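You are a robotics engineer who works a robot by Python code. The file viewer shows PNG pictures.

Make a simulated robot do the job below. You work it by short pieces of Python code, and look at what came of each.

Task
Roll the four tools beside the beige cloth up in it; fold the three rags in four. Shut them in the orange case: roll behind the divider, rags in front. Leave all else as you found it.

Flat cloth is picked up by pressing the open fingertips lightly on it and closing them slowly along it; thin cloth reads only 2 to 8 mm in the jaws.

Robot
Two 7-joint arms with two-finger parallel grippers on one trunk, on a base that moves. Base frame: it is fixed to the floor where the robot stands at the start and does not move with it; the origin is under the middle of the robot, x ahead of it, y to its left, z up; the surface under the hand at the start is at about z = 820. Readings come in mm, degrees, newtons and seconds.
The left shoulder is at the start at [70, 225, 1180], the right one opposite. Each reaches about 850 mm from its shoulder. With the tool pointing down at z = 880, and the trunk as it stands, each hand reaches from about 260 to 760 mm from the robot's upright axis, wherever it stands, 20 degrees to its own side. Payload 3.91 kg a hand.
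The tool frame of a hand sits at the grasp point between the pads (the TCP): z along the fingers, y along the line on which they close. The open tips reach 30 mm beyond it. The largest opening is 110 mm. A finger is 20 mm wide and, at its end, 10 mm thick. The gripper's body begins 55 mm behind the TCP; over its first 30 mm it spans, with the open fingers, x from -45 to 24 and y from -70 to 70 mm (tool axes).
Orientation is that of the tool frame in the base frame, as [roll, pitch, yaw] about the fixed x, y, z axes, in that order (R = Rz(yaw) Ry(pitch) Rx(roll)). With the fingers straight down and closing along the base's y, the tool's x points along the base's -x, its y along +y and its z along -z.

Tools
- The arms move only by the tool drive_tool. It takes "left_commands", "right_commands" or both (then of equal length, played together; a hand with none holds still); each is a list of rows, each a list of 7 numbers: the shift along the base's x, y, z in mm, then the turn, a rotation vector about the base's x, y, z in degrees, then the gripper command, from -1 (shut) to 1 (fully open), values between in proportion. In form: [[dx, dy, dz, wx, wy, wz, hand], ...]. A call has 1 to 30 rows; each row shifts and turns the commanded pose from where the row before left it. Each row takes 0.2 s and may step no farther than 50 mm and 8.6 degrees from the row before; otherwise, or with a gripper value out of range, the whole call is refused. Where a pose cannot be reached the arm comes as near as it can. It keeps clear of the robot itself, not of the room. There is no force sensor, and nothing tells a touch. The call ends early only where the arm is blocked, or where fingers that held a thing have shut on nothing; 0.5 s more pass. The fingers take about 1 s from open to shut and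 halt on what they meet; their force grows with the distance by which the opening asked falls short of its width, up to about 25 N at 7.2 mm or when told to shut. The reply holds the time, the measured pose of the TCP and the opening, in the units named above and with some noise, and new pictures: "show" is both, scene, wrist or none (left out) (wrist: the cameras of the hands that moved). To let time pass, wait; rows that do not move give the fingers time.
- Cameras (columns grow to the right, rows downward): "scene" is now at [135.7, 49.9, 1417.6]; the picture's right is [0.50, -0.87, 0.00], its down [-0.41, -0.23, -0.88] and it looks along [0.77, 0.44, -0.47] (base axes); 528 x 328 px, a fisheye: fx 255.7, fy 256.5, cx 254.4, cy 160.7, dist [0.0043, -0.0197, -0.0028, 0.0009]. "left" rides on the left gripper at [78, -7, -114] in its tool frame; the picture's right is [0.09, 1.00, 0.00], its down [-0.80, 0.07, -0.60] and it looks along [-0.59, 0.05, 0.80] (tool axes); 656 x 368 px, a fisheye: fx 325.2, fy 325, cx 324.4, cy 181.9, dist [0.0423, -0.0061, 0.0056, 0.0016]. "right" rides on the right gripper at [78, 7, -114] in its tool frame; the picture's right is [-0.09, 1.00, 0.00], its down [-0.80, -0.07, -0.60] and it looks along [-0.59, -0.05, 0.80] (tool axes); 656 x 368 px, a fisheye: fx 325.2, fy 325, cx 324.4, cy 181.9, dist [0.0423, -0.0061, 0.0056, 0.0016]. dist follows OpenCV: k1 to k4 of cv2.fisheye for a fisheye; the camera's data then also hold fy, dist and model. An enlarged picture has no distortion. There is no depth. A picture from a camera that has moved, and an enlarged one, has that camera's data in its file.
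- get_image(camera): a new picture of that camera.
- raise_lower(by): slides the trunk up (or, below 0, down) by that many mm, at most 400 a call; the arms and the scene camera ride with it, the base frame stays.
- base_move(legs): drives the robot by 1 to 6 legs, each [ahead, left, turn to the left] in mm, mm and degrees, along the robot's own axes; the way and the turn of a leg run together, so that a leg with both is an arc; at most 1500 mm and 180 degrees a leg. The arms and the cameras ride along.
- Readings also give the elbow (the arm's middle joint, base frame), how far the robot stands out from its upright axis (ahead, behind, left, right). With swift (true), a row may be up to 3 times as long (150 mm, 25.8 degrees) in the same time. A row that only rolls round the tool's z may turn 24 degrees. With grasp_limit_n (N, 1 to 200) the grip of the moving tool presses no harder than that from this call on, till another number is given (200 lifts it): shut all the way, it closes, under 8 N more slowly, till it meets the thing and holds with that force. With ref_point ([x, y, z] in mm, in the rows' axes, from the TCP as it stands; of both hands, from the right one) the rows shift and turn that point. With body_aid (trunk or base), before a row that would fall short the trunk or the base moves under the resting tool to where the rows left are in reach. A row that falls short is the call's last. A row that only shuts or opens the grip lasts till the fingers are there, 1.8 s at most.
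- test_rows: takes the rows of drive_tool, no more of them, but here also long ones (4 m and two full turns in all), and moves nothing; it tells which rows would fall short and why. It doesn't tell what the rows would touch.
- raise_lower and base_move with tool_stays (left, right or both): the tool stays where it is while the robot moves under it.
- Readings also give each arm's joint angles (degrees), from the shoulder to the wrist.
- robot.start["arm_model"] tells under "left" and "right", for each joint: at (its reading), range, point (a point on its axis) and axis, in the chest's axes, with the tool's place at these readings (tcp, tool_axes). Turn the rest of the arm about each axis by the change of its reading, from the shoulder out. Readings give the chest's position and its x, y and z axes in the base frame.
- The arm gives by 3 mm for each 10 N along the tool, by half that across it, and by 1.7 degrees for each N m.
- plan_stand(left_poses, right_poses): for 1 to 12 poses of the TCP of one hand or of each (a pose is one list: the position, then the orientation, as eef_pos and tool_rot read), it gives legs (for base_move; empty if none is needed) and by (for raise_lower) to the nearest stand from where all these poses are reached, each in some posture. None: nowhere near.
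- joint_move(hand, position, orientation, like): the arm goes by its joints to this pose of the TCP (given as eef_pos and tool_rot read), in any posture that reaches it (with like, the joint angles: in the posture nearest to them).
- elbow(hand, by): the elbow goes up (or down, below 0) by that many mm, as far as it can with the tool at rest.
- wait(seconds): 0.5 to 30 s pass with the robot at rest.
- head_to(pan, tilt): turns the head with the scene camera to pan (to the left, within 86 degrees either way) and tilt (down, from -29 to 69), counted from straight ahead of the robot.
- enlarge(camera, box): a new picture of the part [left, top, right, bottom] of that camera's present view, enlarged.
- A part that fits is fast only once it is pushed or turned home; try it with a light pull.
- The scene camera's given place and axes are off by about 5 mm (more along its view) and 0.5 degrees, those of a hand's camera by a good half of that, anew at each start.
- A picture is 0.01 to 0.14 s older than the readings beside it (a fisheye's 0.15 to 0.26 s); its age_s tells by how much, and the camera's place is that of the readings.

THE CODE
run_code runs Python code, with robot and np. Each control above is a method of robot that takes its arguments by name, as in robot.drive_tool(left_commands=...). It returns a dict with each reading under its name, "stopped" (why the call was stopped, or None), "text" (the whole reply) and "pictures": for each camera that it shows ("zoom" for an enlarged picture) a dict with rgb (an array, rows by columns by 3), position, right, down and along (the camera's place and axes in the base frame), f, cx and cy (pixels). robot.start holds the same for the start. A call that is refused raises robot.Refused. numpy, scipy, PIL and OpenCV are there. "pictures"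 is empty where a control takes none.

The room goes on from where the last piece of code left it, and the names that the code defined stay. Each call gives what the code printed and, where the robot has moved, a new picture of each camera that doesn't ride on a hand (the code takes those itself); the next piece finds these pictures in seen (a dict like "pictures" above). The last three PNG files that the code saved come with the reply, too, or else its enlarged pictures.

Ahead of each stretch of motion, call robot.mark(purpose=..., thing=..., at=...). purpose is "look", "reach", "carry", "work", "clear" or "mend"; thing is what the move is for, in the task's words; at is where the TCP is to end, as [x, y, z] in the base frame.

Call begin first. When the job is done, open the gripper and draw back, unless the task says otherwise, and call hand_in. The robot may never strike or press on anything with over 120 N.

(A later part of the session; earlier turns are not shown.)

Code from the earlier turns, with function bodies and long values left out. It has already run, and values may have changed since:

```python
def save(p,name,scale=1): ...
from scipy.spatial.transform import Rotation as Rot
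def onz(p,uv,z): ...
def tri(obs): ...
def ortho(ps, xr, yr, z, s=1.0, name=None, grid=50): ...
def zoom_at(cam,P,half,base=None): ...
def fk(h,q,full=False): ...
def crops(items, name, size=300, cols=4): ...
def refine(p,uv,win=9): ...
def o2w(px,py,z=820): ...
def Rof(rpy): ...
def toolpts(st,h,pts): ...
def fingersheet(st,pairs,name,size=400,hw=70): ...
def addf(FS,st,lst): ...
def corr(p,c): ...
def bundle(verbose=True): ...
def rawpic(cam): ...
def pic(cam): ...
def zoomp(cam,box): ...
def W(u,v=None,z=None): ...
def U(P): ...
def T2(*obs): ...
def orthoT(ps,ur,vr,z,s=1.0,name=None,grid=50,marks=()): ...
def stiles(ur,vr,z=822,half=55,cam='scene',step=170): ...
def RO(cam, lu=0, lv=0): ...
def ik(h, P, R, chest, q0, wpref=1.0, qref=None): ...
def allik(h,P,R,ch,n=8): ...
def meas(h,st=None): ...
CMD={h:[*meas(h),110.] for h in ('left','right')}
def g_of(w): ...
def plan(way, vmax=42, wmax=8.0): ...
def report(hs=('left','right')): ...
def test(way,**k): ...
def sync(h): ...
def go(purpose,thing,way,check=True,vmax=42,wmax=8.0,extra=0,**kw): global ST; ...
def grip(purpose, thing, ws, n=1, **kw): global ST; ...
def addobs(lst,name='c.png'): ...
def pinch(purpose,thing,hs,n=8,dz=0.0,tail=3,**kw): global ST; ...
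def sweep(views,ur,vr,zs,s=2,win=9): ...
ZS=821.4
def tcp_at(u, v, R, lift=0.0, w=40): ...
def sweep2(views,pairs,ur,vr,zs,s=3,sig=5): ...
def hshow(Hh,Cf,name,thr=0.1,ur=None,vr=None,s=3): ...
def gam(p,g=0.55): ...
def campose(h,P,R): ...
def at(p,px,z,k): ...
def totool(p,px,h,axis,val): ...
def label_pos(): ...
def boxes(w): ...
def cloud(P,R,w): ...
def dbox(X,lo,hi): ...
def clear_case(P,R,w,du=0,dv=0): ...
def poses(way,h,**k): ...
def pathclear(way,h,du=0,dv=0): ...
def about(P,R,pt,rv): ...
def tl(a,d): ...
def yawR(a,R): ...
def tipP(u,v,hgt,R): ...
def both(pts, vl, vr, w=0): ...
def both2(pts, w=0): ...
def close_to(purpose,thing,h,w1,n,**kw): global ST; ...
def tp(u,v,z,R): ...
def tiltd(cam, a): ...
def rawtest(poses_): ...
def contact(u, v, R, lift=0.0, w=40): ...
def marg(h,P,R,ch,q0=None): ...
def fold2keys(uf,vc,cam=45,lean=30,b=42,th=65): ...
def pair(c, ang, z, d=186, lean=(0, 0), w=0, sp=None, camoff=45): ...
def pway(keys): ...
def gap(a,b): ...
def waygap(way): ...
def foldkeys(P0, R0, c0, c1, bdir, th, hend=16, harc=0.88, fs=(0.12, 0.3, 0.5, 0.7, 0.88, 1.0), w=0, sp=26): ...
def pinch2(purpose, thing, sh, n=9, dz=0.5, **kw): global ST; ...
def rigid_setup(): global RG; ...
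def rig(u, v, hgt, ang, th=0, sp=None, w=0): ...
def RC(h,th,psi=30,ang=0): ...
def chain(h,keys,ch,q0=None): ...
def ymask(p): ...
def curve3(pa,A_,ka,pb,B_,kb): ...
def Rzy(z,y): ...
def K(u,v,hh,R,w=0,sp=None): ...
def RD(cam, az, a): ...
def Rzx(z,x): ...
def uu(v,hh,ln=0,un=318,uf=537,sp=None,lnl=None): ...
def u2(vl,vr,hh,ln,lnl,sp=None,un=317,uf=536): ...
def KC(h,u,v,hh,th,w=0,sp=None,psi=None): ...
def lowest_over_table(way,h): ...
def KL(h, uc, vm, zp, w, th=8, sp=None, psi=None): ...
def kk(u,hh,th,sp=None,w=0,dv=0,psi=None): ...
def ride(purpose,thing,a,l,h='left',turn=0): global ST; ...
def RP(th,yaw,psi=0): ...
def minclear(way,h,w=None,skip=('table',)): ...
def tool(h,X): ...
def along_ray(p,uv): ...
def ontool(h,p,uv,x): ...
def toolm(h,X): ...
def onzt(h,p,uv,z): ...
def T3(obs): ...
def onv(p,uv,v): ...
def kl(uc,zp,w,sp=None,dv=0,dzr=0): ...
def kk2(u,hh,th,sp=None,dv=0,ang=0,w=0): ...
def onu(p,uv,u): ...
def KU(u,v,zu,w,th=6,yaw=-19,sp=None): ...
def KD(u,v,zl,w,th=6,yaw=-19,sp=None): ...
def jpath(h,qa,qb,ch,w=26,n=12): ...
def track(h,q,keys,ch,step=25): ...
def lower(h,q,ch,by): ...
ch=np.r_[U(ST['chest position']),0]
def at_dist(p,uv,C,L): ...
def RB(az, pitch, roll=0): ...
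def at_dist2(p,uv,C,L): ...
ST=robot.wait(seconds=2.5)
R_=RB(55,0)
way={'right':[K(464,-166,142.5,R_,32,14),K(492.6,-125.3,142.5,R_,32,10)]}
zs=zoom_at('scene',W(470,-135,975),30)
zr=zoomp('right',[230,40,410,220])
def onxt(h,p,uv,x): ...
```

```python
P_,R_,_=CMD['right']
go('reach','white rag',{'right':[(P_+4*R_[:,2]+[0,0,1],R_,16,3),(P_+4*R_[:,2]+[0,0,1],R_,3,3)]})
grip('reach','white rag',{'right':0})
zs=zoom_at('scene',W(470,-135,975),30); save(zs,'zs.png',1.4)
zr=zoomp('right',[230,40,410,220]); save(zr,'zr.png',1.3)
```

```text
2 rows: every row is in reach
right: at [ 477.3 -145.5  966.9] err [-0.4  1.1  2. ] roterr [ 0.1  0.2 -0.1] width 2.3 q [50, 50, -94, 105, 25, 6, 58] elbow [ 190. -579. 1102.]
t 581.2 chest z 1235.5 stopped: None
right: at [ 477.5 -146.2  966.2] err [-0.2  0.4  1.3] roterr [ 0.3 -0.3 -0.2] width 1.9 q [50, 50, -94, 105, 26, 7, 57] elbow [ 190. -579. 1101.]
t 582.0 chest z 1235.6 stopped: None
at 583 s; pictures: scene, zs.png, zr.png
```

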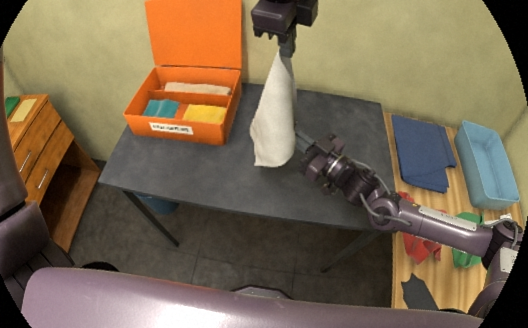

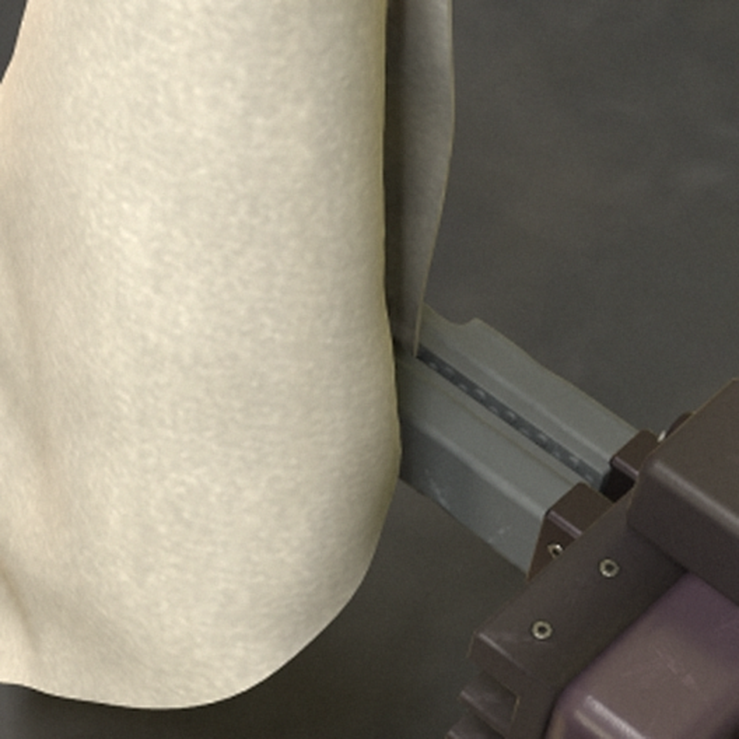

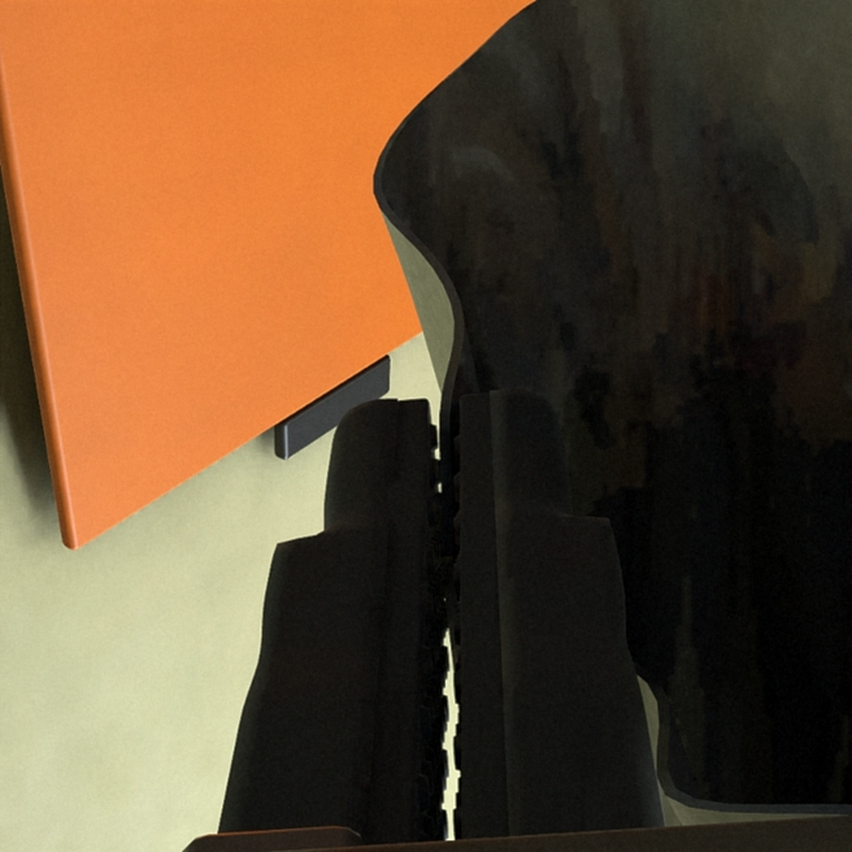

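```python
def RS(phi,a=35):
    p,a=np.radians([phi,a]); z=np.array([np.sin(a),-np.cos(a)*np.sin(p),-np.cos(a)*np.cos(p)]); x=np.array([0,np.cos(p),-np.sin(p)])
    return np.array([x,np.cross(z,x),z]).T
def sl(Ra,Rb,f): return Rot.from_rotvec(Rot.from_matrix(Rb@Ra.T).as_rotvec()*f).as_matrix()@Ra
Pr,Rr0,_=CMD['right']; Pl,Rl0,_=CMD['left']
C0=Pr+Rr0@[8,0,6]; T0=Pl+30*Rl0[:,2]; print(C0.round(1),T0.round(1),np.linalg.norm(C0-T0))
uf,un=545,324
Rr1=RO(0); Rl1=RS(55); C1=np.array([uf+8,-255,ZS+266]); T1=np.array([un,-250,ZS+266])
print(np.degrees(Rot.from_matrix(Rr1@Rr0.T).magnitude()),np.degrees(Rot.from_matrix(Rl1@Rl0.T).magnitude()))
keys=[]
for f in (0.12,0.3,0.5,0.75,1.0):
    Rr=sl(Rr0,Rr1,f); Rl=sl(Rl0,Rl1,f)
    e=Rr[:,0]+(1-f)*((C0-T0)/np.linalg.norm(C0-T0)-Rr0[:,0])+f*((C1-T1)/np.linalg.norm(C1-T1)-Rr1[:,0]); e/=np.linalg.norm(e)
    M=(C0+T0)/2*(1-f)+(C1+T1)/2*f+[0,0,25*np.sin(np.pi*f)]; L=229-8*np.sin(np.pi*f)
    C=M+e*L/2; T=M-e*L/2
    keys.append([(T-30*Rl[:,2],Rl,0,26),(C-Rr@[8,0,6],Rr,0,26)]); print(f,T.round(),C.round())
way=pway(keys); test(way); waygap(way); print(lowest_over_table(way,'right')); minclear(way,'left')
qL=np.array(ST['left_joint angles'],float); qR=np.array(ST['right_joint angles'],float)
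def es(ve,he,phi,ln,sp=None,dvl=5,du=0):
    R=RO(0,0,ln); return [K(un+du,ve+dvl,he,RS(phi),0,sp),(np.array([uf+8+du,ve,ZS+he])-R@[8,0,6],R,0,sp)]
sweep=[es(-236,244,55,0,24),es(-148,180,55,0),es(-57,107,52,6)]
rev=[es(-105,116,45,8,26),es(-157,104,34,14,26),es(-202,67,20,24,22),es(-224,27,8,28,16)]
for h,q,i in (('left',qL,0),('right',qR,1)):
    q,o=track(h,q,[k[i] for k in keys+sweep+rev],ch)
    for x in o: print(h,x)
```

```text
[ 481.1 -141.7  956.9] [ 475.  -110.  1189.4] 234.72882916232038
141.88637038453118 61.916215277947224
0.12 [ 457. -107. 1191.] [ 489. -175.  977.]
0.3 [ 427. -112. 1188.] [ 505. -216. 1008.]
0.5 [ 391. -131. 1171.] [ 526. -247. 1040.]
0.75 [ 350. -178. 1132.] [ 547. -264. 1071.]
1.0 [ 324. -250. 1087.] [ 553. -255. 1087.]
18 rows: every row is in reach
hand gap 173.0
59.0
{'front': 310.7, 'rear': 425.7, 'right': 310.7, 'left': 501.5, 'div': 401.3, 'floor': 382.4, 'lid': 359.1, 'wall': 330.1, 'table': 238.4}
left (0, 14, [139, 26, -108, 102, -68, 28, 68], [214.0, 199.0, 1444.0])
left (0, 18, [138, 37, -104, 115, -63, 23, 81], [201.0, 248.0, 1420.0])
left (0, 15, [134, 45, -100, 129, -56, 12, 96], [193.0, 282.0, 1393.0])
left (0, 2, [127, 43, -101, 142, -47, -11, 113], [215.0, 277.0, 1373.0])
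left (0, 1, [115, 25, -105, 142, -39, -45, 124], [285.0, 194.0, 1349.0])
left (0, 0, [112, 30, -113, 144, -28, -48, 111], [280.0, 220.0, 1331.0])
left (5, 0, [-25, -20, 4, 144, -84, -52, 5], [-70.0, -17.0, 971.0])
left (3, 0, [-28, -9, 23, 138, -84, -32, -1], [-92.0, 47.0, 963.0])
left (0, 2, [-31, -16, 8, 142, -75, -51, -11], [-102.0, 8.0, 976.0])
left (0, 2, [-23, 18, -36, 140, 1, -64, -40], [-66.0, 167.0, 962.0])
left (0, 8, [28, 28, -85, 127, 32, -81, -25], [161.0, 208.0, 995.0])
left (0, 23, [37, 18, -95, 115, 29, -91, -20], [206.0, 158.0, 1004.0])
right (0, 39, [62, 56, -96, 104, 10, 18, 54], [191.0, -602.0, 1147.0])
right (0, 42, [81, 57, -101, 97, -13, 34, 42], [206.0, -606.0, 1204.0])
right (0, 34, [103, 47, -113, 86, -35, 47, 21], [244.0, -570.0, 1278.0])
right (0, 13, [122, 24, -134, 74, -46, 57, -4], [272.0, -475.0, 1372.0])
right (0, 0, [133, 4, -147, 75, -48, 53, -20], [261.0, -376.0, 1426.0])
right (0, 1, [130, 3, -145, 75, -48, 51, -18], [270.0, -368.0, 1414.0])
right (0, 3, [119, -8, -142, 65, -46, 48, -11], [294.0, -310.0, 1364.0])
right (0, 5, [105, -18, -142, 50, -41, 46, -6], [305.0, -260.0, 1291.0])
right (0, 7, [109, -8, -139, 61, -40, 41, -8], [313.0, -311.0, 1317.0])
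right (0, 9, [109, 5, -138, 71, -34, 36, -11], [317.0, -376.0, 1319.0])
right (0, 8, [104, 16, -139, 74, -24, 34, -17], [315.0, -437.0, 1290.0])
right (0, 8, [98, 20, -139, 70, -19, 34, -21], [315.0, -454.0, 1258.0])
at 583 s; pictures: scene
```

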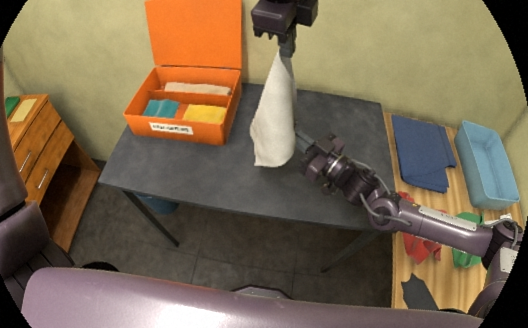

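```python
def es(ve,he,phi,ln,sp=None,a=35,dvl=5,du=0,dul=0):
    R=RO(0,0,ln); return [K(un+du+dul,ve+dvl,he,RS(phi,a),0,sp),(np.array([uf+8+du,ve,ZS+he])-R@[8,0,6],R,0,sp)]
def spread(a,phi):
    Rl1=RS(phi,a); ks=[]
    for f in (0.12,0.3,0.5,0.75,1.0):
        Rr=sl(Rr0,Rr1,f); Rl=sl(Rl0,Rl1,f)
        e=Rr[:,0]+(1-f)*((C0-T0)/np.linalg.norm(C0-T0)-Rr0[:,0])+f*((C1-T1)/np.linalg.norm(C1-T1)-Rr1[:,0]); e/=np.linalg.norm(e)
        M=(C0+T0)/2*(1-f)+(C1+T1)/2*f+[0,0,25*np.sin(np.pi*f)]; L=229-8*np.sin(np.pi*f)
        C=M+e*L/2; T=M-e*L/2
        ks.append([(T-30*Rl[:,2],Rl,0,26),(C-Rr@[8,0,6],Rr,0,26)])
    return ks
for back,a,phi in [(0,15,45),(0,20,35),(0,10,60),(0,0,60),(35,20,45),(35,15,60)]:
    ks=spread(a,phi)+[es(-236,244,phi,0,24,a),es(-148,180,phi,0,a=a),es(-57,107,phi-5,6,a=a),es(-105,116,phi*.7,8,26,a),es(-157,104,phi*.5,14,26,a+5),es(-202,67,phi*.3,24,22,a+10),es(-224,27,5,28,16,a+15)]
    c2=ch-[back,0,0,0]
    for h,q,i in (('left',qL,0),('right',qR,1)):
        if h=='right' and a!=15: continue
        q,o=track(h,q,[k[i] for k in ks],c2,step=40)
        print(back,a,phi,h,[(x[0],x[1]) for x in o],q.round())
```

```text
0 15 45 left [(0, 14), (0, 16), (0, 21), (0, 14), (0, 11), (0, 9), (0, 3), (0, 4), (0, 6), (0, 8), (0, 16), (0, 11)] [  94.  -11. -118.  108.  -73.  -33.  123.]
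0 15 45 right [(0, 39), (0, 42), (0, 34), (0, 13), (0, 0), (0, 1), (0, 3), (0, 5), (0, 7), (0, 9), (0, 8), (0, 7)] [  98.   20. -140.   70.  -19.   34.  -21.]
0 20 35 left [(0, 13), (0, 15), (0, 19), (0, 15), (0, 13), (0, 11), (0, 2), (0, 1), (0, 3), (0, 7), (0, 15), (0, 6)] [  96.  -17. -121.  108.  -75.  -35.  130.]
0 10 60 left [(0, 14), (0, 18), (0, 24), (0, 12), (0, 10), (0, 9), (0, 7), (0, 9), (0, 9), (0, 9), (0, 16), (0, 13)] [  93.   -7. -115.  108.  -71.  -29.  116.]
0 0 60 left [(0, 14), (0, 17), (0, 24), (0, 18), (0, 16), (0, 16), (0, 14), (0, 16), (0, 16), (0, 16), (0, 20), (0, 19)] [  96.   -3. -114.  106.  -65.  -17.  108.]
35 20 45 left [(0, 14), (0, 17), (0, 22), (0, 18), (0, 15), (0, 12), (0, 7), (0, 7), (0, 9), (0, 11), (0, 20), (0, 11)] [  93.  -10. -118.  104.  -73.  -38.  119.]
35 15 60 left [(0, 15), (0, 19), (0, 26), (0, 16), (0, 13), (0, 12), (0, 11), (0, 12), (0, 13), (0, 13), (0, 19), (0, 13)] [  91.   -6. -115.  104.  -71.  -34.  112.]
35 15 60 right [(0, 42), (0, 44), (0, 28), (0, 4), (0, 0), (0, 1), (0, 2), (4, 0), (0, 3), (0, 9), (0, 12), (0, 13)] [  92.   16. -134.   57.  -25.   40.  -27.]
at 583 s; pictures: none, as the robot has not moved
```

```python
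uf,un=543,328
C1=np.array([uf+8,-255,ZS+266]); T1=np.array([un,-247,ZS+271])
Rl1=RS(58,12); ks=[]
for f in (0.12,0.3,0.5,0.75,1.0):
    Rr=sl(Rr0,Rr1,f); Rl=sl(Rl0,Rl1,f)
    e=Rr[:,0]+(1-f)*((C0-T0)/np.linalg.norm(C0-T0)-Rr0[:,0])+f*((C1-T1)/np.linalg.norm(C1-T1)-Rr1[:,0]); e/=np.linalg.norm(e)
    M=(C0+T0)/2*(1-f)+(C1+T1)/2*f+[0,0,25*np.sin(np.pi*f)]; L=229-7*f-9*np.sin(np.pi*f)
    C=M+e*L/2; T=M-e*L/2
    ks.append([(T-30*Rl[:,2],Rl,0,24),(C-Rr@[8,0,6],Rr,0,24)])
way=pway(ks); waygap(way)
pl_,pr_=poses(way,'left',wmax=7),poses(way,'right',wmax=7)
print([round(float(np.linalg.norm(a[0]+30*a[1][:,2]-b[0]-b[1]@[8,0,6]))) for a,b in zip(pl_,pr_)])
go('work','white rag',way,extra=2,wmax=7)
ST=robot.wait(seconds=1.5)
ps=pic('scene'); pl=pic('left'); pr=pic('right')
save(ps,'s.png',2); save(pl,'l.png',1.5); save(pr,'r.png',1.5)
```

```text
hand gap 142.1
[231, 227, 223, 221, 220, 220, 220, 219, 218, 217, 216, 216, 217, 217, 218, 217, 216, 216, 217, 219, 222]
21 rows: every row is in reach
left: at [ 323.8 -221.7 1109.3] err [1.4 0.4 1.4] roterr [-0.1 -0.4  0.1] width 1.5 q [105, 44, -102, 135, -24, -9, 95] elbow [ 251.  281. 1292.]
right: at [ 542.1 -254.1 1094.5] err [-0.3  0.9  1.1] roterr [ 0.5  0.4 -0.2] width 1.9 q [127, 10, -133, 73, -67, 45, -32] elbow [ 275. -402. 1404.]
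t 588.4 chest z 1235.6 stopped: None
at 590 s; pictures: scene, s.png, l.png, r.png
```

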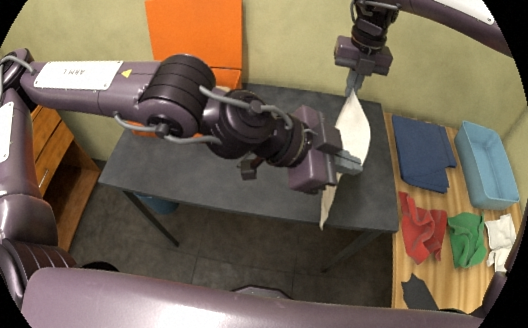

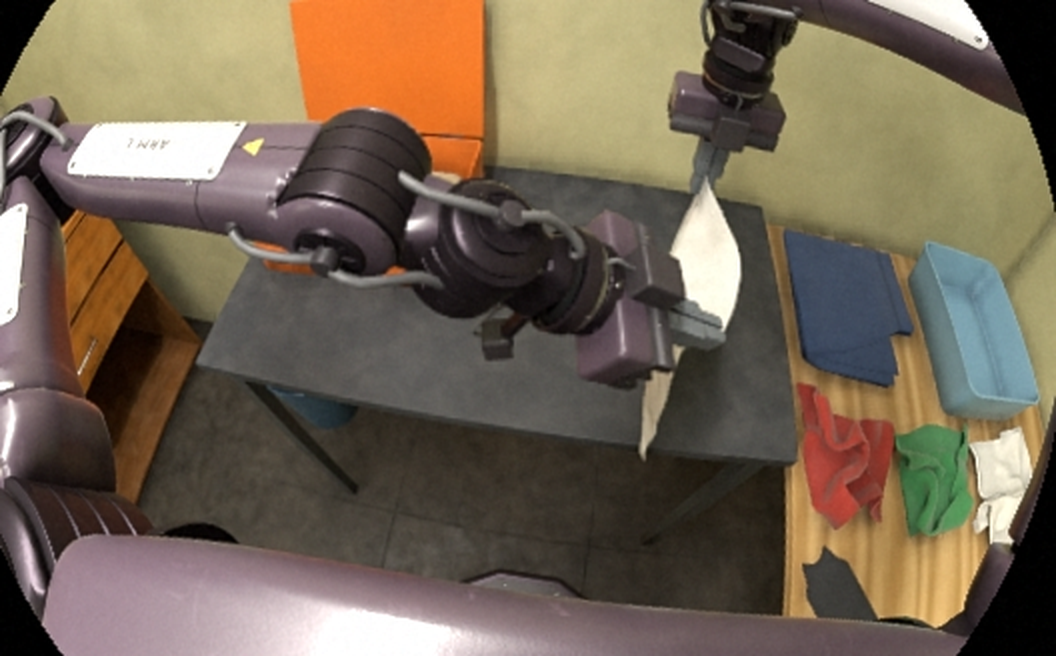

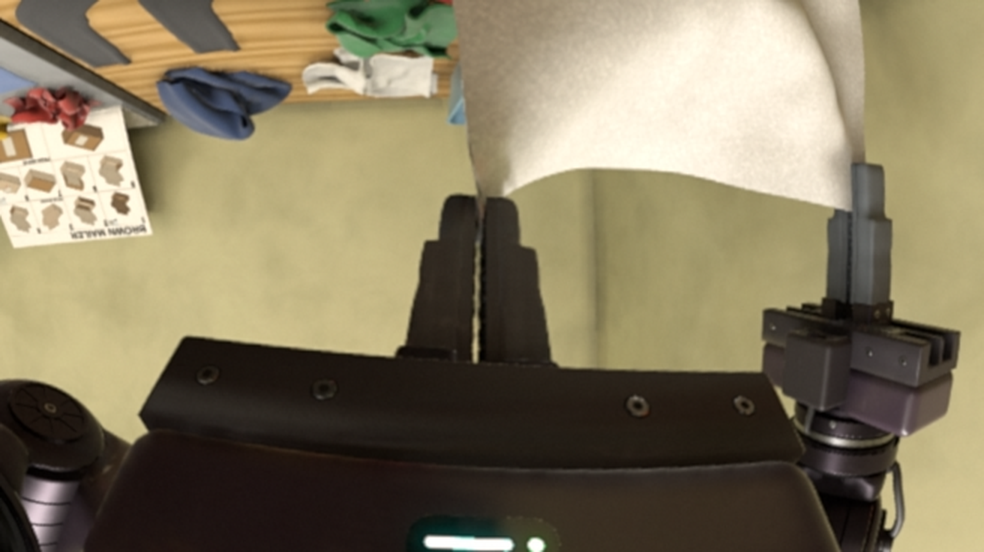

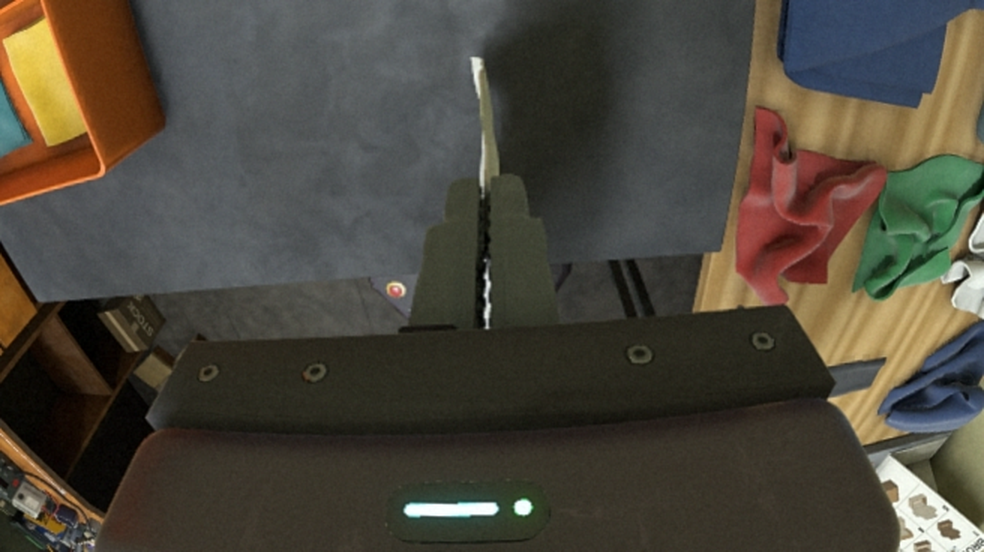

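```python
zs=zoomp('scene',[295,165,365,235]); save(zs,'zs.png',1.3)
print('near bottom',[onv(ps,(322,229),v) for v in (-240,-250,-260)])
print('far bottom',[U(onz(pr,(477/1.5,58/1.5),z)).round(1) for z in (835,845)])
print('near side',[onv(pl,np.array(uv)/1.5,-250) for uv in [(457,2),(465,100),(472,160)]])
print('top edge',[onv(pl,np.array(uv)/1.5,-258) for uv in [(510,190),(580,168),(660,170),(750,190),(830,210)]])
print('far side',[onv(pl,np.array(uv)/1.5,-255) for uv in [(857,2),(864,100),(863,160)]])
def es(ve,he,phi,ln,sp=None,a=12,dvl=8,dhl=4,du=0,dul=0):
    R=RO(0,0,ln); return [K(un+du+dul,ve+dvl,he+dhl,RS(phi,a),0,sp),(np.array([uf+8+du,ve,ZS+he])-R@[8,0,6],R,0,sp)]
sweep=[es(-236,244,58,0,24,dul=-2),es(-148,180,56,0,dul=-3),es(-57,107,50,6,dul=-3)]
way=pway(sweep); test(way); minclear(way,'right'); minclear(way,'left'); waygap(way)
```

```text
near bottom [array([ 301.2, -240. ,  864.3]), array([ 318.8, -250. ,  817. ]), array([ 336.4, -260. ,  769.6])]
far bottom [array([ 545. , -245.3,  835. ]), array([ 547. , -245.8,  845. ])]
near side [array([ 326. , -250. , 1013.3]), array([ 327.5, -250. , 1051. ]), array([ 329. , -250. , 1072.4])]
top edge [array([ 344.4, -258. , 1082.5]), array([ 372.9, -258. , 1074.4]), array([ 409.5, -258. , 1074.7]), array([ 460.3, -258. , 1082.4]), array([ 521.1, -258. , 1091.4])]
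far side [array([ 567.8, -255. ,  964.8]), array([ 558.3, -255. , 1027.9]), array([ 551.4, -255. , 1063.2])]
7 rows: every row is in reach
{'front': 89.9, 'rear': 194.3, 'right': 89.7, 'left': 390.4, 'div': 160.6, 'floor': 123.1, 'lid': 176.0, 'wall': 190.0, 'table': 83.9}
{'front': 169.1, 'rear': 410.0, 'right': 169.1, 'left': 315.3, 'div': 332.9, 'floor': 219.5, 'lid': 416.6, 'wall': 466.5, 'table': 103.8}
hand gap 144.6
at 590 s; pictures: scene, zs.png
```

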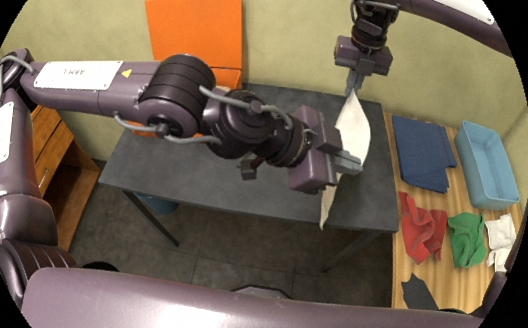

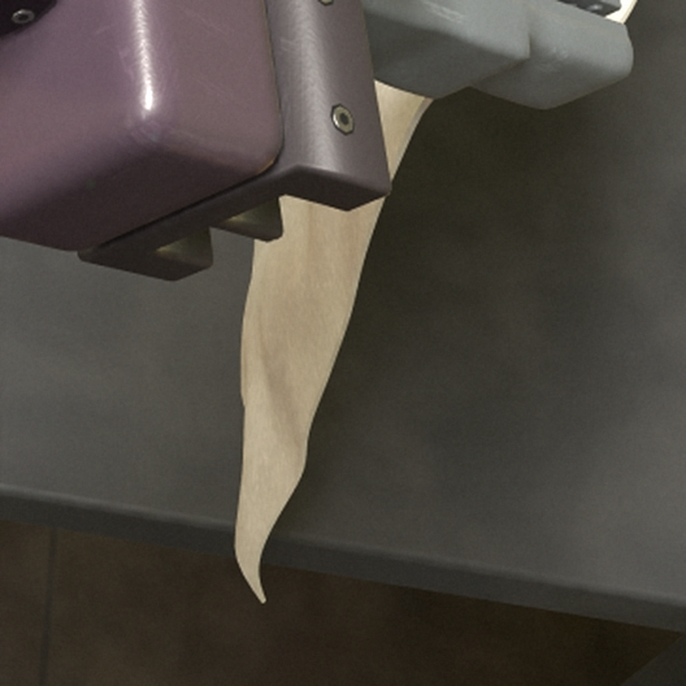

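```python
go('work','white rag',way,extra=1)
T=stiles((280,620),(-340,0),822)
orthoT(T,(270,600),(-320,-20),822,s=3,name='o.png',grid=20)
pl=pic('left'); pr=pic('right'); save(pl,'l.png',1.5); save(pr,'r.png',1.5)
```

```text
7 rows: every row is in reach
left: at [320.8 -26.4 953.1] err [2.  0.1 1.8] roterr [-0.1 -0.6 -0.1] width 1.5 q [92, 80, -120, 134, -23, 6, 50] elbow [  96.  380. 1227.]
right: at [543.2 -57.1 935.4] err [0.2 0.5 1. ] roterr [ 0.4  0.5 -0.3] width 1.9 q [101, -15, -129, 47, -56, 38, -18] elbow [ 312. -272. 1278.]
t 592.6 chest z 1234.9 stopped: None
at 593 s; pictures: scene, o.png, l.png, r.png
```

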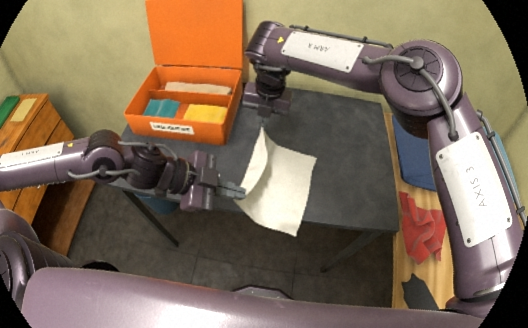

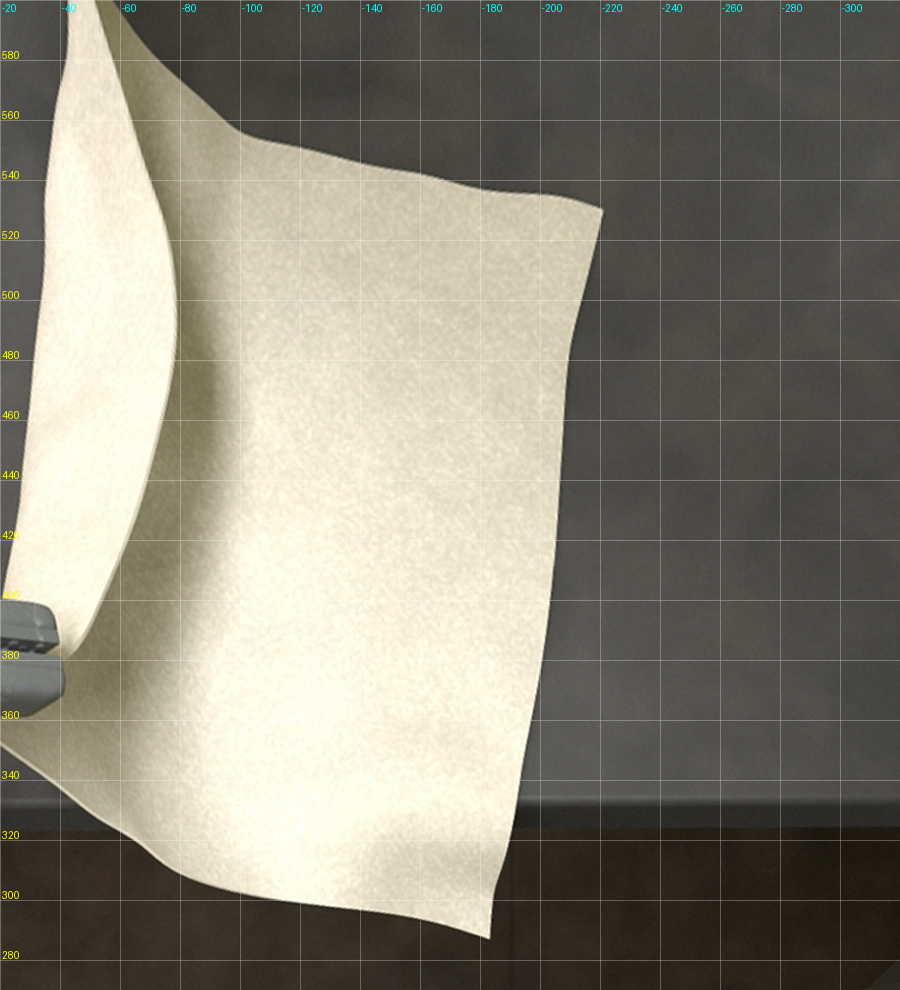

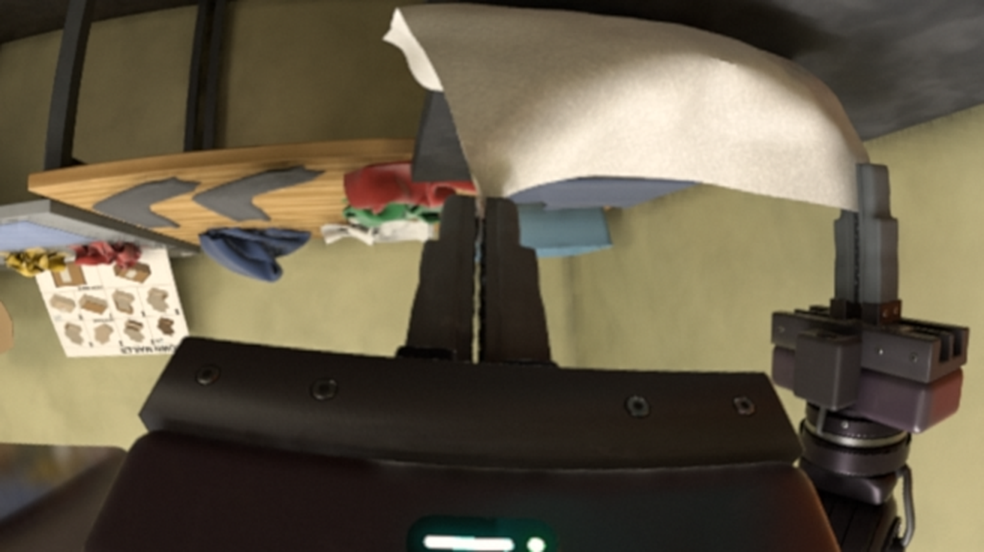

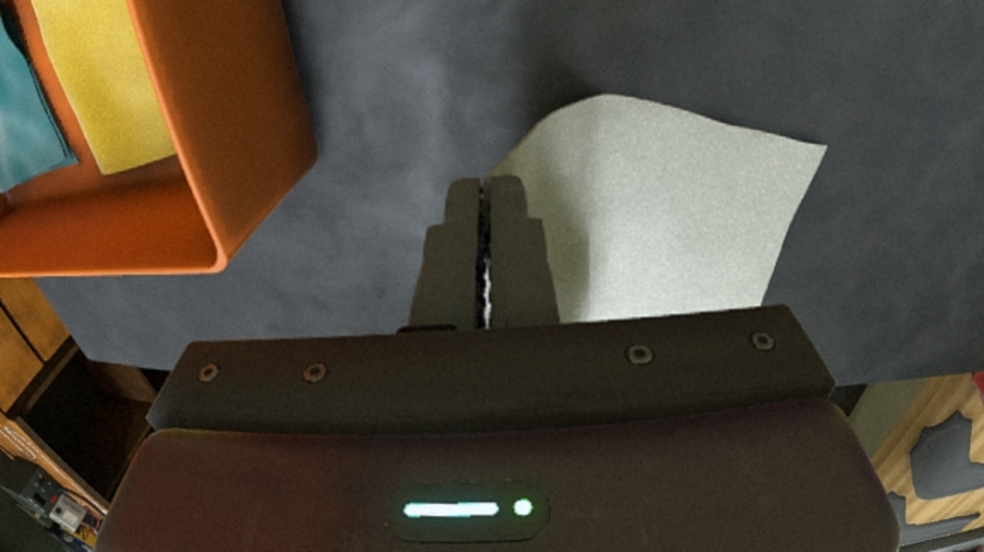

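```python
O_=np.array([530,-221,ZS]); ANG=-8.8; Y=Rot.from_euler('z',ANG,degrees=True).as_matrix()
def fr(e1,e2,hh): return O_+Y@np.array([-e1,e2,hh])
def rv(e2l,hl,e1l,phi,a,e2r,hr,ln,sp,f=1.0):
    Yf=Rot.from_euler('z',ANG*f,degrees=True).as_matrix()
    Rl=Yf@RS(phi,a); Rr=Yf@RO(0,0,ln)
    return [(fr(e1l,e2l,hl)-Rl@[3,0,16],Rl,0,sp),(fr(2,e2r,hr)-Rr@[8,0,6],Rr,0,sp)]
keys=[rv(120,118,233,40,15,126,116,8,24,.5),rv(74,104,234,28,24,78,104,14,26,.9),rv(31,66,236,14,34,34,67,24,22),rv(4,16,238,2,44,13,29,28,15)]
way=pway(keys); test(way); waygap(way); print(lowest_over_table(way,'left'),lowest_over_table(way,'right'))
pl_,pr_=poses(way,'left'),poses(way,'right')
print([round(float(np.linalg.norm(a[0]+30*a[1][:,2]-b[0]-b[1]@[8,0,6]))) for a,b in zip(pl_,pr_)])
print(np.linalg.norm(CMD['left'][0]+30*CMD['left'][1][:,2]-CMD['right'][0]-CMD['right'][1]@[8,0,6]))
```

```text
11 rows: every row is in reach
hand gap 145.2
24.4 4.4
[227, 227, 227, 227, 227, 227, 227, 227, 228, 228, 228]
226.17692189964916
at 593 s; pictures: scene
```

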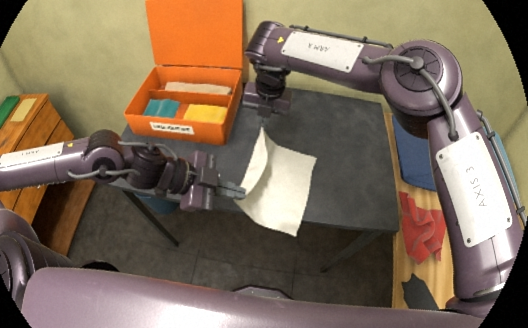

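```python
go('work','white rag',way,extra=1)
T=stiles((280,620),(-340,0),822)
orthoT(T,(270,600),(-320,-20),822,s=3,name='o.png',grid=20)
pl=pic('left'); pr=pic('right'); save(pl,'l.png',1.5); save(pr,'r.png',1.5)
```

```text
11 rows: every row is in reach
left: at [ 285.4 -180.9  850.2] err [1.4 0.6 1.2] roterr [ 0.2 -0.  -0.5] width 1.5 q [44, 18, -93, 116, -65, -91, 62] elbow [ 228.  159. 1023.]
right: at [ 520.6 -208.6  857.4] err [-1.1  0.8  1.7] roterr [0.4 0.5 0.1] width 1.9 q [91, 29, -121, 80, -35, 19, -23] elbow [ 300. -494. 1232.]
t 598.4 chest z 1235.2 stopped: None
at 599 s; pictures: scene, o.png, l.png, r.png
```

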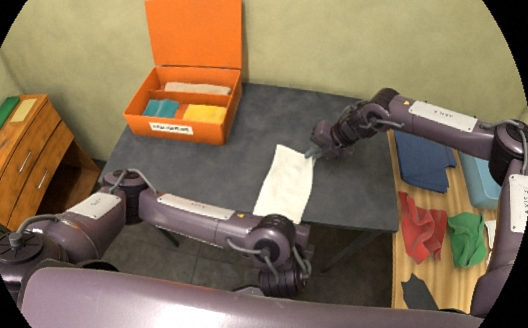

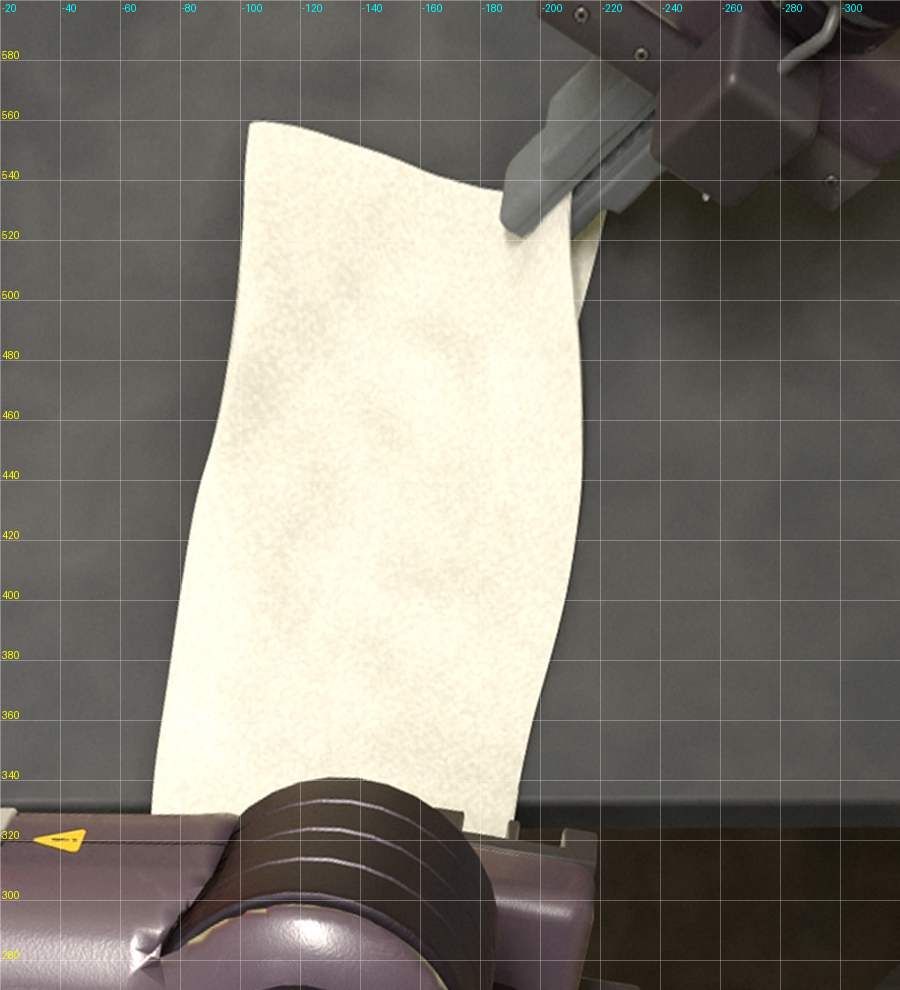

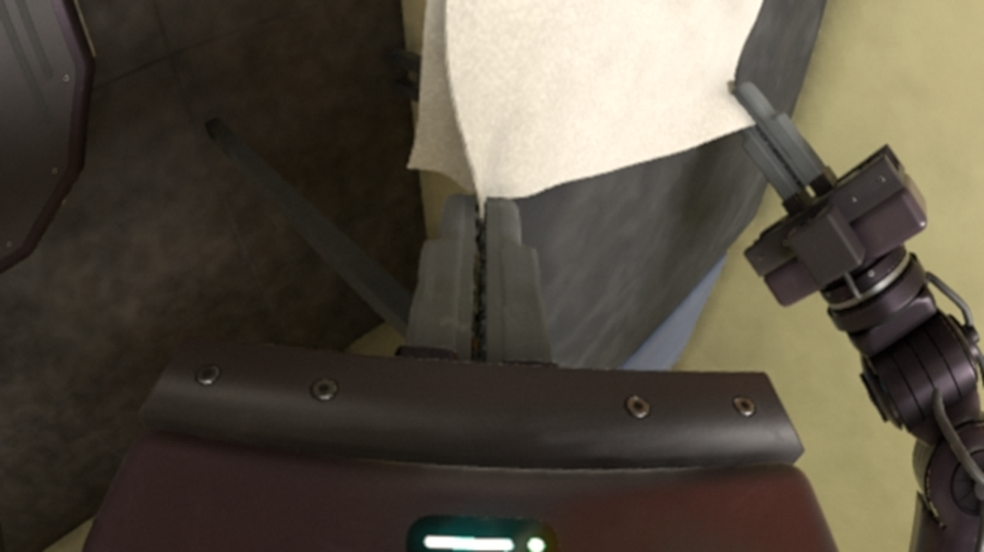

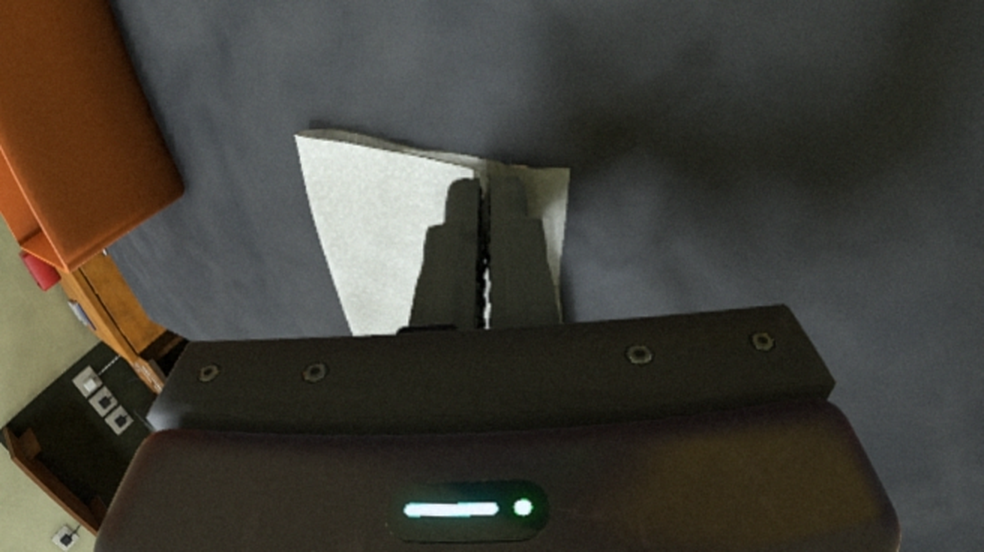

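```python
def KA(h,u,v,hh,th,w=0,sp=None,ang=-8.5,psi=42): R=RC(h,th,psi,ang); return (tipP(u,v,hh,R),R,w,sp)
Pl,Rl,_=CMD['left']; Pr,Rr,_=CMD['right']
old={h:CMD[h][2] for h in CMD}
for h in CMD: CMD[h][2]=14
way={'left':[(Pl-26*Rl[:,2],None,20,18),KA('left',282,-150,34,34,36,40,psi=20),KA('left',282,-125,24,22,50,psi=36),KA('left',288,-116,6,15,56,25)],
     'right':[(Pr-34*Rr[:,2]+[0,-4,0],None,20,22),K(400,-262,90,RD(-45,60,35),40),KA('right',284,-240,44,40,54),KA('right',276,-228,4,15,56,25)]}
waygap(way); print(lowest_over_table(way,'left'),lowest_over_table(way,'right')); test(way)
for h in CMD: CMD[h][2]=old[h]
qL=np.array(ST['left_joint angles'],float); qR=np.array(ST['right_joint angles'],float); ch=np.r_[U(ST['chest position']),0]
for h,q in (('left',qL),('right',qR)):
    ks=[(k[0],CMD[h][1] if k[1] is None else k[1]) for k in way[h]]
    q,o=track(h,q,ks,ch); print(h,[(x[0],x[1]) for x in o],q.round())
    s=1 if h=='left' else -1
    for d in ([-30,50,0,0],[-50,50,0,0]):
        ks=[KA(h,u+s*3.7,v+s*25,hh,th) for u,v,hh,th in [(335,-127,-15,8),(315,-124,0,8),(280,-119,42,22),(235,-112,52,30),(250,-114,86,46),(296,-121,112,70),(350,-129,105,98),(385,-135,63,114),(392,-136,19,122)]]
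        q2,o=track(h,q,ks,ch+d); print('  ',d,[(x[0],x[1]) for x in o],q2.round())
for th in (115,122,133):
    k=KA('left',396,-111,19,th); print(th,clear_case(k[0],k[1],3,-2,-3))
```

```text
hand gap 97.8
41.1 17.7
15 rows: left hand would fall short: row 7, 8, 9, 10, 11, 12 (row 7: the arm would meet the robot's body; short by 5.0 mm and 3.0 degrees; another posture of the arm reaches the last pose; with body_aid the robot looks for a place from which the rows are in reach)
left [(0, 18), (0, 6), (41, 0), (85, 0)] [  76.   -3. -147.  120.  -84. -115.  130.]
   [-30, 50, 0, 0] [(104, 0), (98, 0), (80, 0), (53, 0), (55, 0), (162, 0), (195, 0), (0, 5), (0, 8)] [  90.   13. -139.   66.   -5.   62.   92.]
   [-50, 50, 0, 0] [(110, 0), (104, 0), (87, 0), (62, 0), (67, 0), (174, 0), (207, 0), (0, 5), (0, 8)] [  89.   10. -139.   60.   -5.   65.   93.]
right [(0, 26), (0, 19), (0, 7), (0, 7)] [  35.   51. -133.  113.   77.   -3.  -44.]
   [-30, 50, 0, 0] [(0, 8), (0, 9), (0, 12), (0, 12), (1, 0), (6, 0), (0, 8), (0, 14), (0, 16)] [  90.   37. -131.   83.  -19.   48.   84.]
   [-50, 50, 0, 0] [(0, 8), (0, 12), (0, 14), (0, 13), (0, 1), (0, 1), (0, 12), (0, 38), (0, 35)] [  80.   37. -112.   75.  -41.   47.   69.]
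115 {'front': 21.8, 'rear': 249.2, 'right': 21.8, 'left': 317.1, 'div': 176.7, 'floor': 73.9, 'lid': 255.1, 'wall': 296.0, 'table': 10.1}
122 {'front': 10.2, 'rear': 231.3, 'right': 10.2, 'left': 317.0, 'div': 159.9, 'floor': 68.6, 'lid': 237.0, 'wall': 277.3, 'table': 9.2}
133 {'front': 5.1, 'rear': 204.2, 'right': -1.1, 'left': 317.0, 'div': 133.4, 'floor': 58.0, 'lid': 210.2, 'wall': 252.2, 'table': 8.3}
at 599 s; pictures: scene
```

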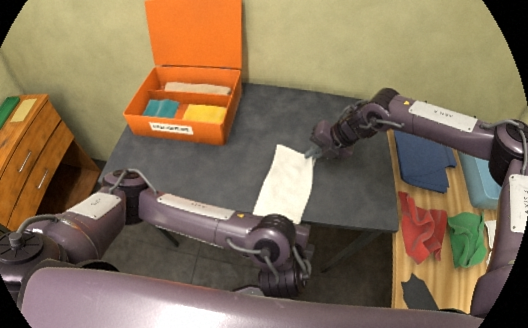

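```python
for psi in (20,26,32):
  for th in (122,133):
    k=KA('left',396,-111,19,th,psi=psi); c=clear_case(k[0],k[1],3,-2,-3); print(psi,th,c['front'],c['right'],c['table'])
    k2=KA('right',388,-161,19,th,psi=48); print('   gap',round(gap(k[:3],k2[:3]),1))
def fold2(h,psi):
    s=1 if h=='left' else -1
    return [KA(h,u+s*3.7,v+s*25,hh,th,psi=psi) for u,v,hh,th in [(335,-127,-15,8),(315,-124,0,8),(280,-119,42,22),(240,-112,52,30),(254,-114,86,46),(296,-121,112,70),(350,-129,105,98),(385,-135,63,118),(392,-136,19,128)]]
for d in ([-55,0,0,0],[-55,30,0,0],[-55,50,0,0]):
    c2=ch+d
    # base moves under the resting tools
    q=qL; 
    for f in (.33,.66,1): q,e,el=ik('left',Pl-26*Rl[:,2],Rl,ch+np.array(d)*f,q,qref=q)
    for name,ks in {'a':[KA('left',280,-130,40,40,psi=18),KA('left',280,-85,30,25,psi=26),KA('left',284,-80,5,12,psi=26)],
                    'b':[KA('left',280,-140,30,20,psi=5),KA('left',280,-100,20,12,psi=15),KA('left',284,-80,5,12,psi=26)]}.items():
        q2,o=track('left',q,ks+fold2('left',26),c2); print(d,name,[(x[0],x[1]) for x in o],o[2][2])
```

```text
20 122 33.9 33.9 12.0
   gap 34.7
20 133 28.4 28.4 10.7
   gap 34.7
26 122 28.4 28.4 11.2
   gap 35.1
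26 133 19.3 19.3 10.0
   gap 35.1
32 122 32.7 32.7 10.4
   gap 35.5
32 133 22.8 22.8 9.3
   gap 35.5
[-55, 0, 0, 0] a [(16, 0), (36, 0), (51, 0), (60, 0), (56, 0), (40, 0), (23, 0), (44, 0), (165, 0), (0, 0), (0, 3), (0, 0)] [74, 4, -147, 113, -84, -115, 132]
[-55, 0, 0, 0] b [(0, 8), (7, 0), (51, 0), (60, 0), (56, 0), (40, 0), (23, 0), (44, 0), (165, 0), (0, 0), (0, 3), (0, 0)] [74, 4, -147, 113, -84, -115, 132]
[-55, 30, 0, 0] a [(3, 0), (25, 0), (36, 0), (49, 0), (44, 0), (27, 0), (11, 0), (43, 0), (103, 0), (0, 3), (0, 4), (0, 0)] [73, 0, -147, 110, -84, -115, 133]
[-55, 30, 0, 0] b [(0, 9), (0, 0), (36, 0), (49, 0), (44, 0), (27, 0), (11, 0), (43, 0), (103, 0), (0, 3), (0, 4), (0, 0)] [73, 0, -147, 110, -84, -115, 133]
[-55, 50, 0, 0] a [(0, 4), (19, 0), (26, 0), (44, 0), (37, 0), (21, 0), (4, 0), (46, 0), (0, 0), (0, 9), (0, 7), (0, 0)] [72, -2, -147, 108, -84, -115, 133]
[-55, 50, 0, 0] b [(0, 10), (0, 1), (26, 0), (44, 0), (37, 0), (21, 0), (4, 0), (46, 0), (0, 0), (0, 9), (0, 7), (0, 0)] [72, -2, -147, 108, -84, -115, 133]
at 599 s; pictures: none, as the robot has not moved
```

```python
for h in CMD: CMD[h][2]=14
cands={'a':[KA('left',286,-168,48,62,26,30,psi=16),KA('left',280,-135,50,48,44,psi=32),KA('left',284,-118,26,26,54,psi=36),KA('left',288,-116,6,15,56,25,psi=34)],
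       'b':[KA('left',290,-168,52,72,26,30,psi=14),KA('left',282,-135,55,52,44,psi=34),KA('left',284,-118,26,26,54,psi=38),KA('left',288,-116,6,15,56,25,psi=34)]}
for n,ks in cands.items():
    w_={'left':[(Pl-24*Rl[:,2],None,20,18)]+ks}; test(w_)
    q,o=track('left',qL,[(Pl-24*Rl[:,2],Rl)]+ks,ch); print(n,[(x[0],x[1]) for x in o],q.round())
    for d in ([-55,50,0,0],):
        q2,o=track('left',q,fold2('left',32),ch+d); print('  ',d,[(x[0],x[1]) for x in o],q2.round())
for h in CMD: CMD[h][2]=old[h]
q2,o=track('right',np.array([35,51,-133,113,77,-3,-44.]),fold2('right',46),ch+[-55,50,0,0]); print([(x[0],x[1]) for x in o],q2.round())
```

```text
11 rows: every row is in reach
a [(0, 19), (0, 2), (0, 6), (0, 8), (0, 23)] [ 13.  55. -96. 116.  46.   2. -54.]
   [-55, 50, 0, 0] [(0, 32), (0, 40), (0, 21), (0, 12), (0, 5), (0, 6), (0, 5), (0, 0), (0, 7)] [  80.   -9. -140.   27.  -56.   84.   53.]
14 rows: every row is in reach
b [(0, 19), (0, 8), (0, 8), (0, 9), (0, 18)] [-47.   6.  -5. 116. -35.   5. -93.]
   [-55, 50, 0, 0] [(0, 23), (0, 24), (0, 21), (0, 12), (0, 7), (0, 0), (0, 0), (0, 0), (0, 7)] [  80.   -9. -140.   27.  -56.   84.   53.]
[(0, 9), (0, 15), (0, 17), (0, 14), (0, 4), (0, 3), (0, 12), (0, 36), (0, 33)] [  79.   35. -114.   69.  -36.   56.   74.]
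at 599 s; pictures: scene
```

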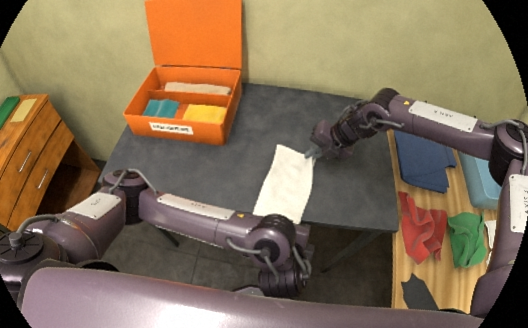

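```python
grip('clear','white rag',{'left':14,'right':14})
way={'left':[(Pl-24*Rl[:,2],None,20,18)]+cands['a'],
     'right':[(Pr-34*Rr[:,2]+[0,-4,0],None,20,22),K(440,-252,85,RD(-32,68,33),34),K(350,-262,85,RD(-52,52,42),44),KA('right',290,-242,42,40,54,psi=46),KA('right',284,-230,4,15,56,25,psi=46)]}
waygap(way); print(lowest_over_table(way,'left'),lowest_over_table(way,'right'))
go('reach','white rag',way)
ride('reach','white rag',-48,50)
report()
T=stiles((280,620),(-300,40),822)
orthoT(T,(230,600),(-280,0),822,s=2.7,name='o.png',grid=20)
zl=zoomp('left',[220,0,420,200]); zr=zoomp('right',[230,0,430,200])
save(zl,'zl.png'); save(zr,'zr.png')
```

```text
left: at [ 285.2 -181.3  850.4] err [1.2 0.2 1.4] roterr [ 0.3 -0.5 -0.5] width 13.7 q [44, 17, -93, 116, -65, -92, 62] elbow [ 229.  158. 1023.]
right: at [ 521.4 -207.7  857.6] err [-0.3  1.7  1.9] roterr [0.4 0.6 0.1] width 14.1 q [91, 29, -121, 80, -35, 19, -23] elbow [ 301. -493. 1232.]
t 599.4 chest z 1235.2 stopped: None
hand gap 98.8
38.5 17.0
15 rows: every row is in reach
left: at [267.8 -94.8 835.7] err [1.1 1.  1.9] roterr [ 0.2 -0.4  0. ] width 55.5 q [6, 55, -87, 116, 41, 4, -57] elbow [  48.  321. 1048.]
right: at [ 259.6 -246.7  833. ] err [-1.3  1.6  2.2] roterr [ 0.5 -0.   0.3] width 57.0 q [30, 58, -122, 113, 65, 5, -42] elbow [ 107. -608. 1079.]
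t 603.6 chest z 1235.1 stopped: None
None chest [ -88.3  -89.3 1235.1] moved [-48.8  49.3   0.1]
left: at [219.  -45.5 835.8] err [1.1 1.  1.9] roterr [ 0.2 -0.4  0. ] width 55.5 q [6, 55, -87, 116, 41, 3, -57] elbow [-1.000e+00  3.700e+02  1.048e+03]
right: at [ 211.  -197.1  833. ] err [-1.3  1.6  2.2] roterr [ 0.5 -0.   0.3] width 57.0 q [30, 58, -122, 114, 65, 5, -42] elbow [  59. -559. 1080.]
t 605.2 chest z 1235.1 stopped: None
at 605 s; pictures: scene, o.png, zl.png, zr.png
```

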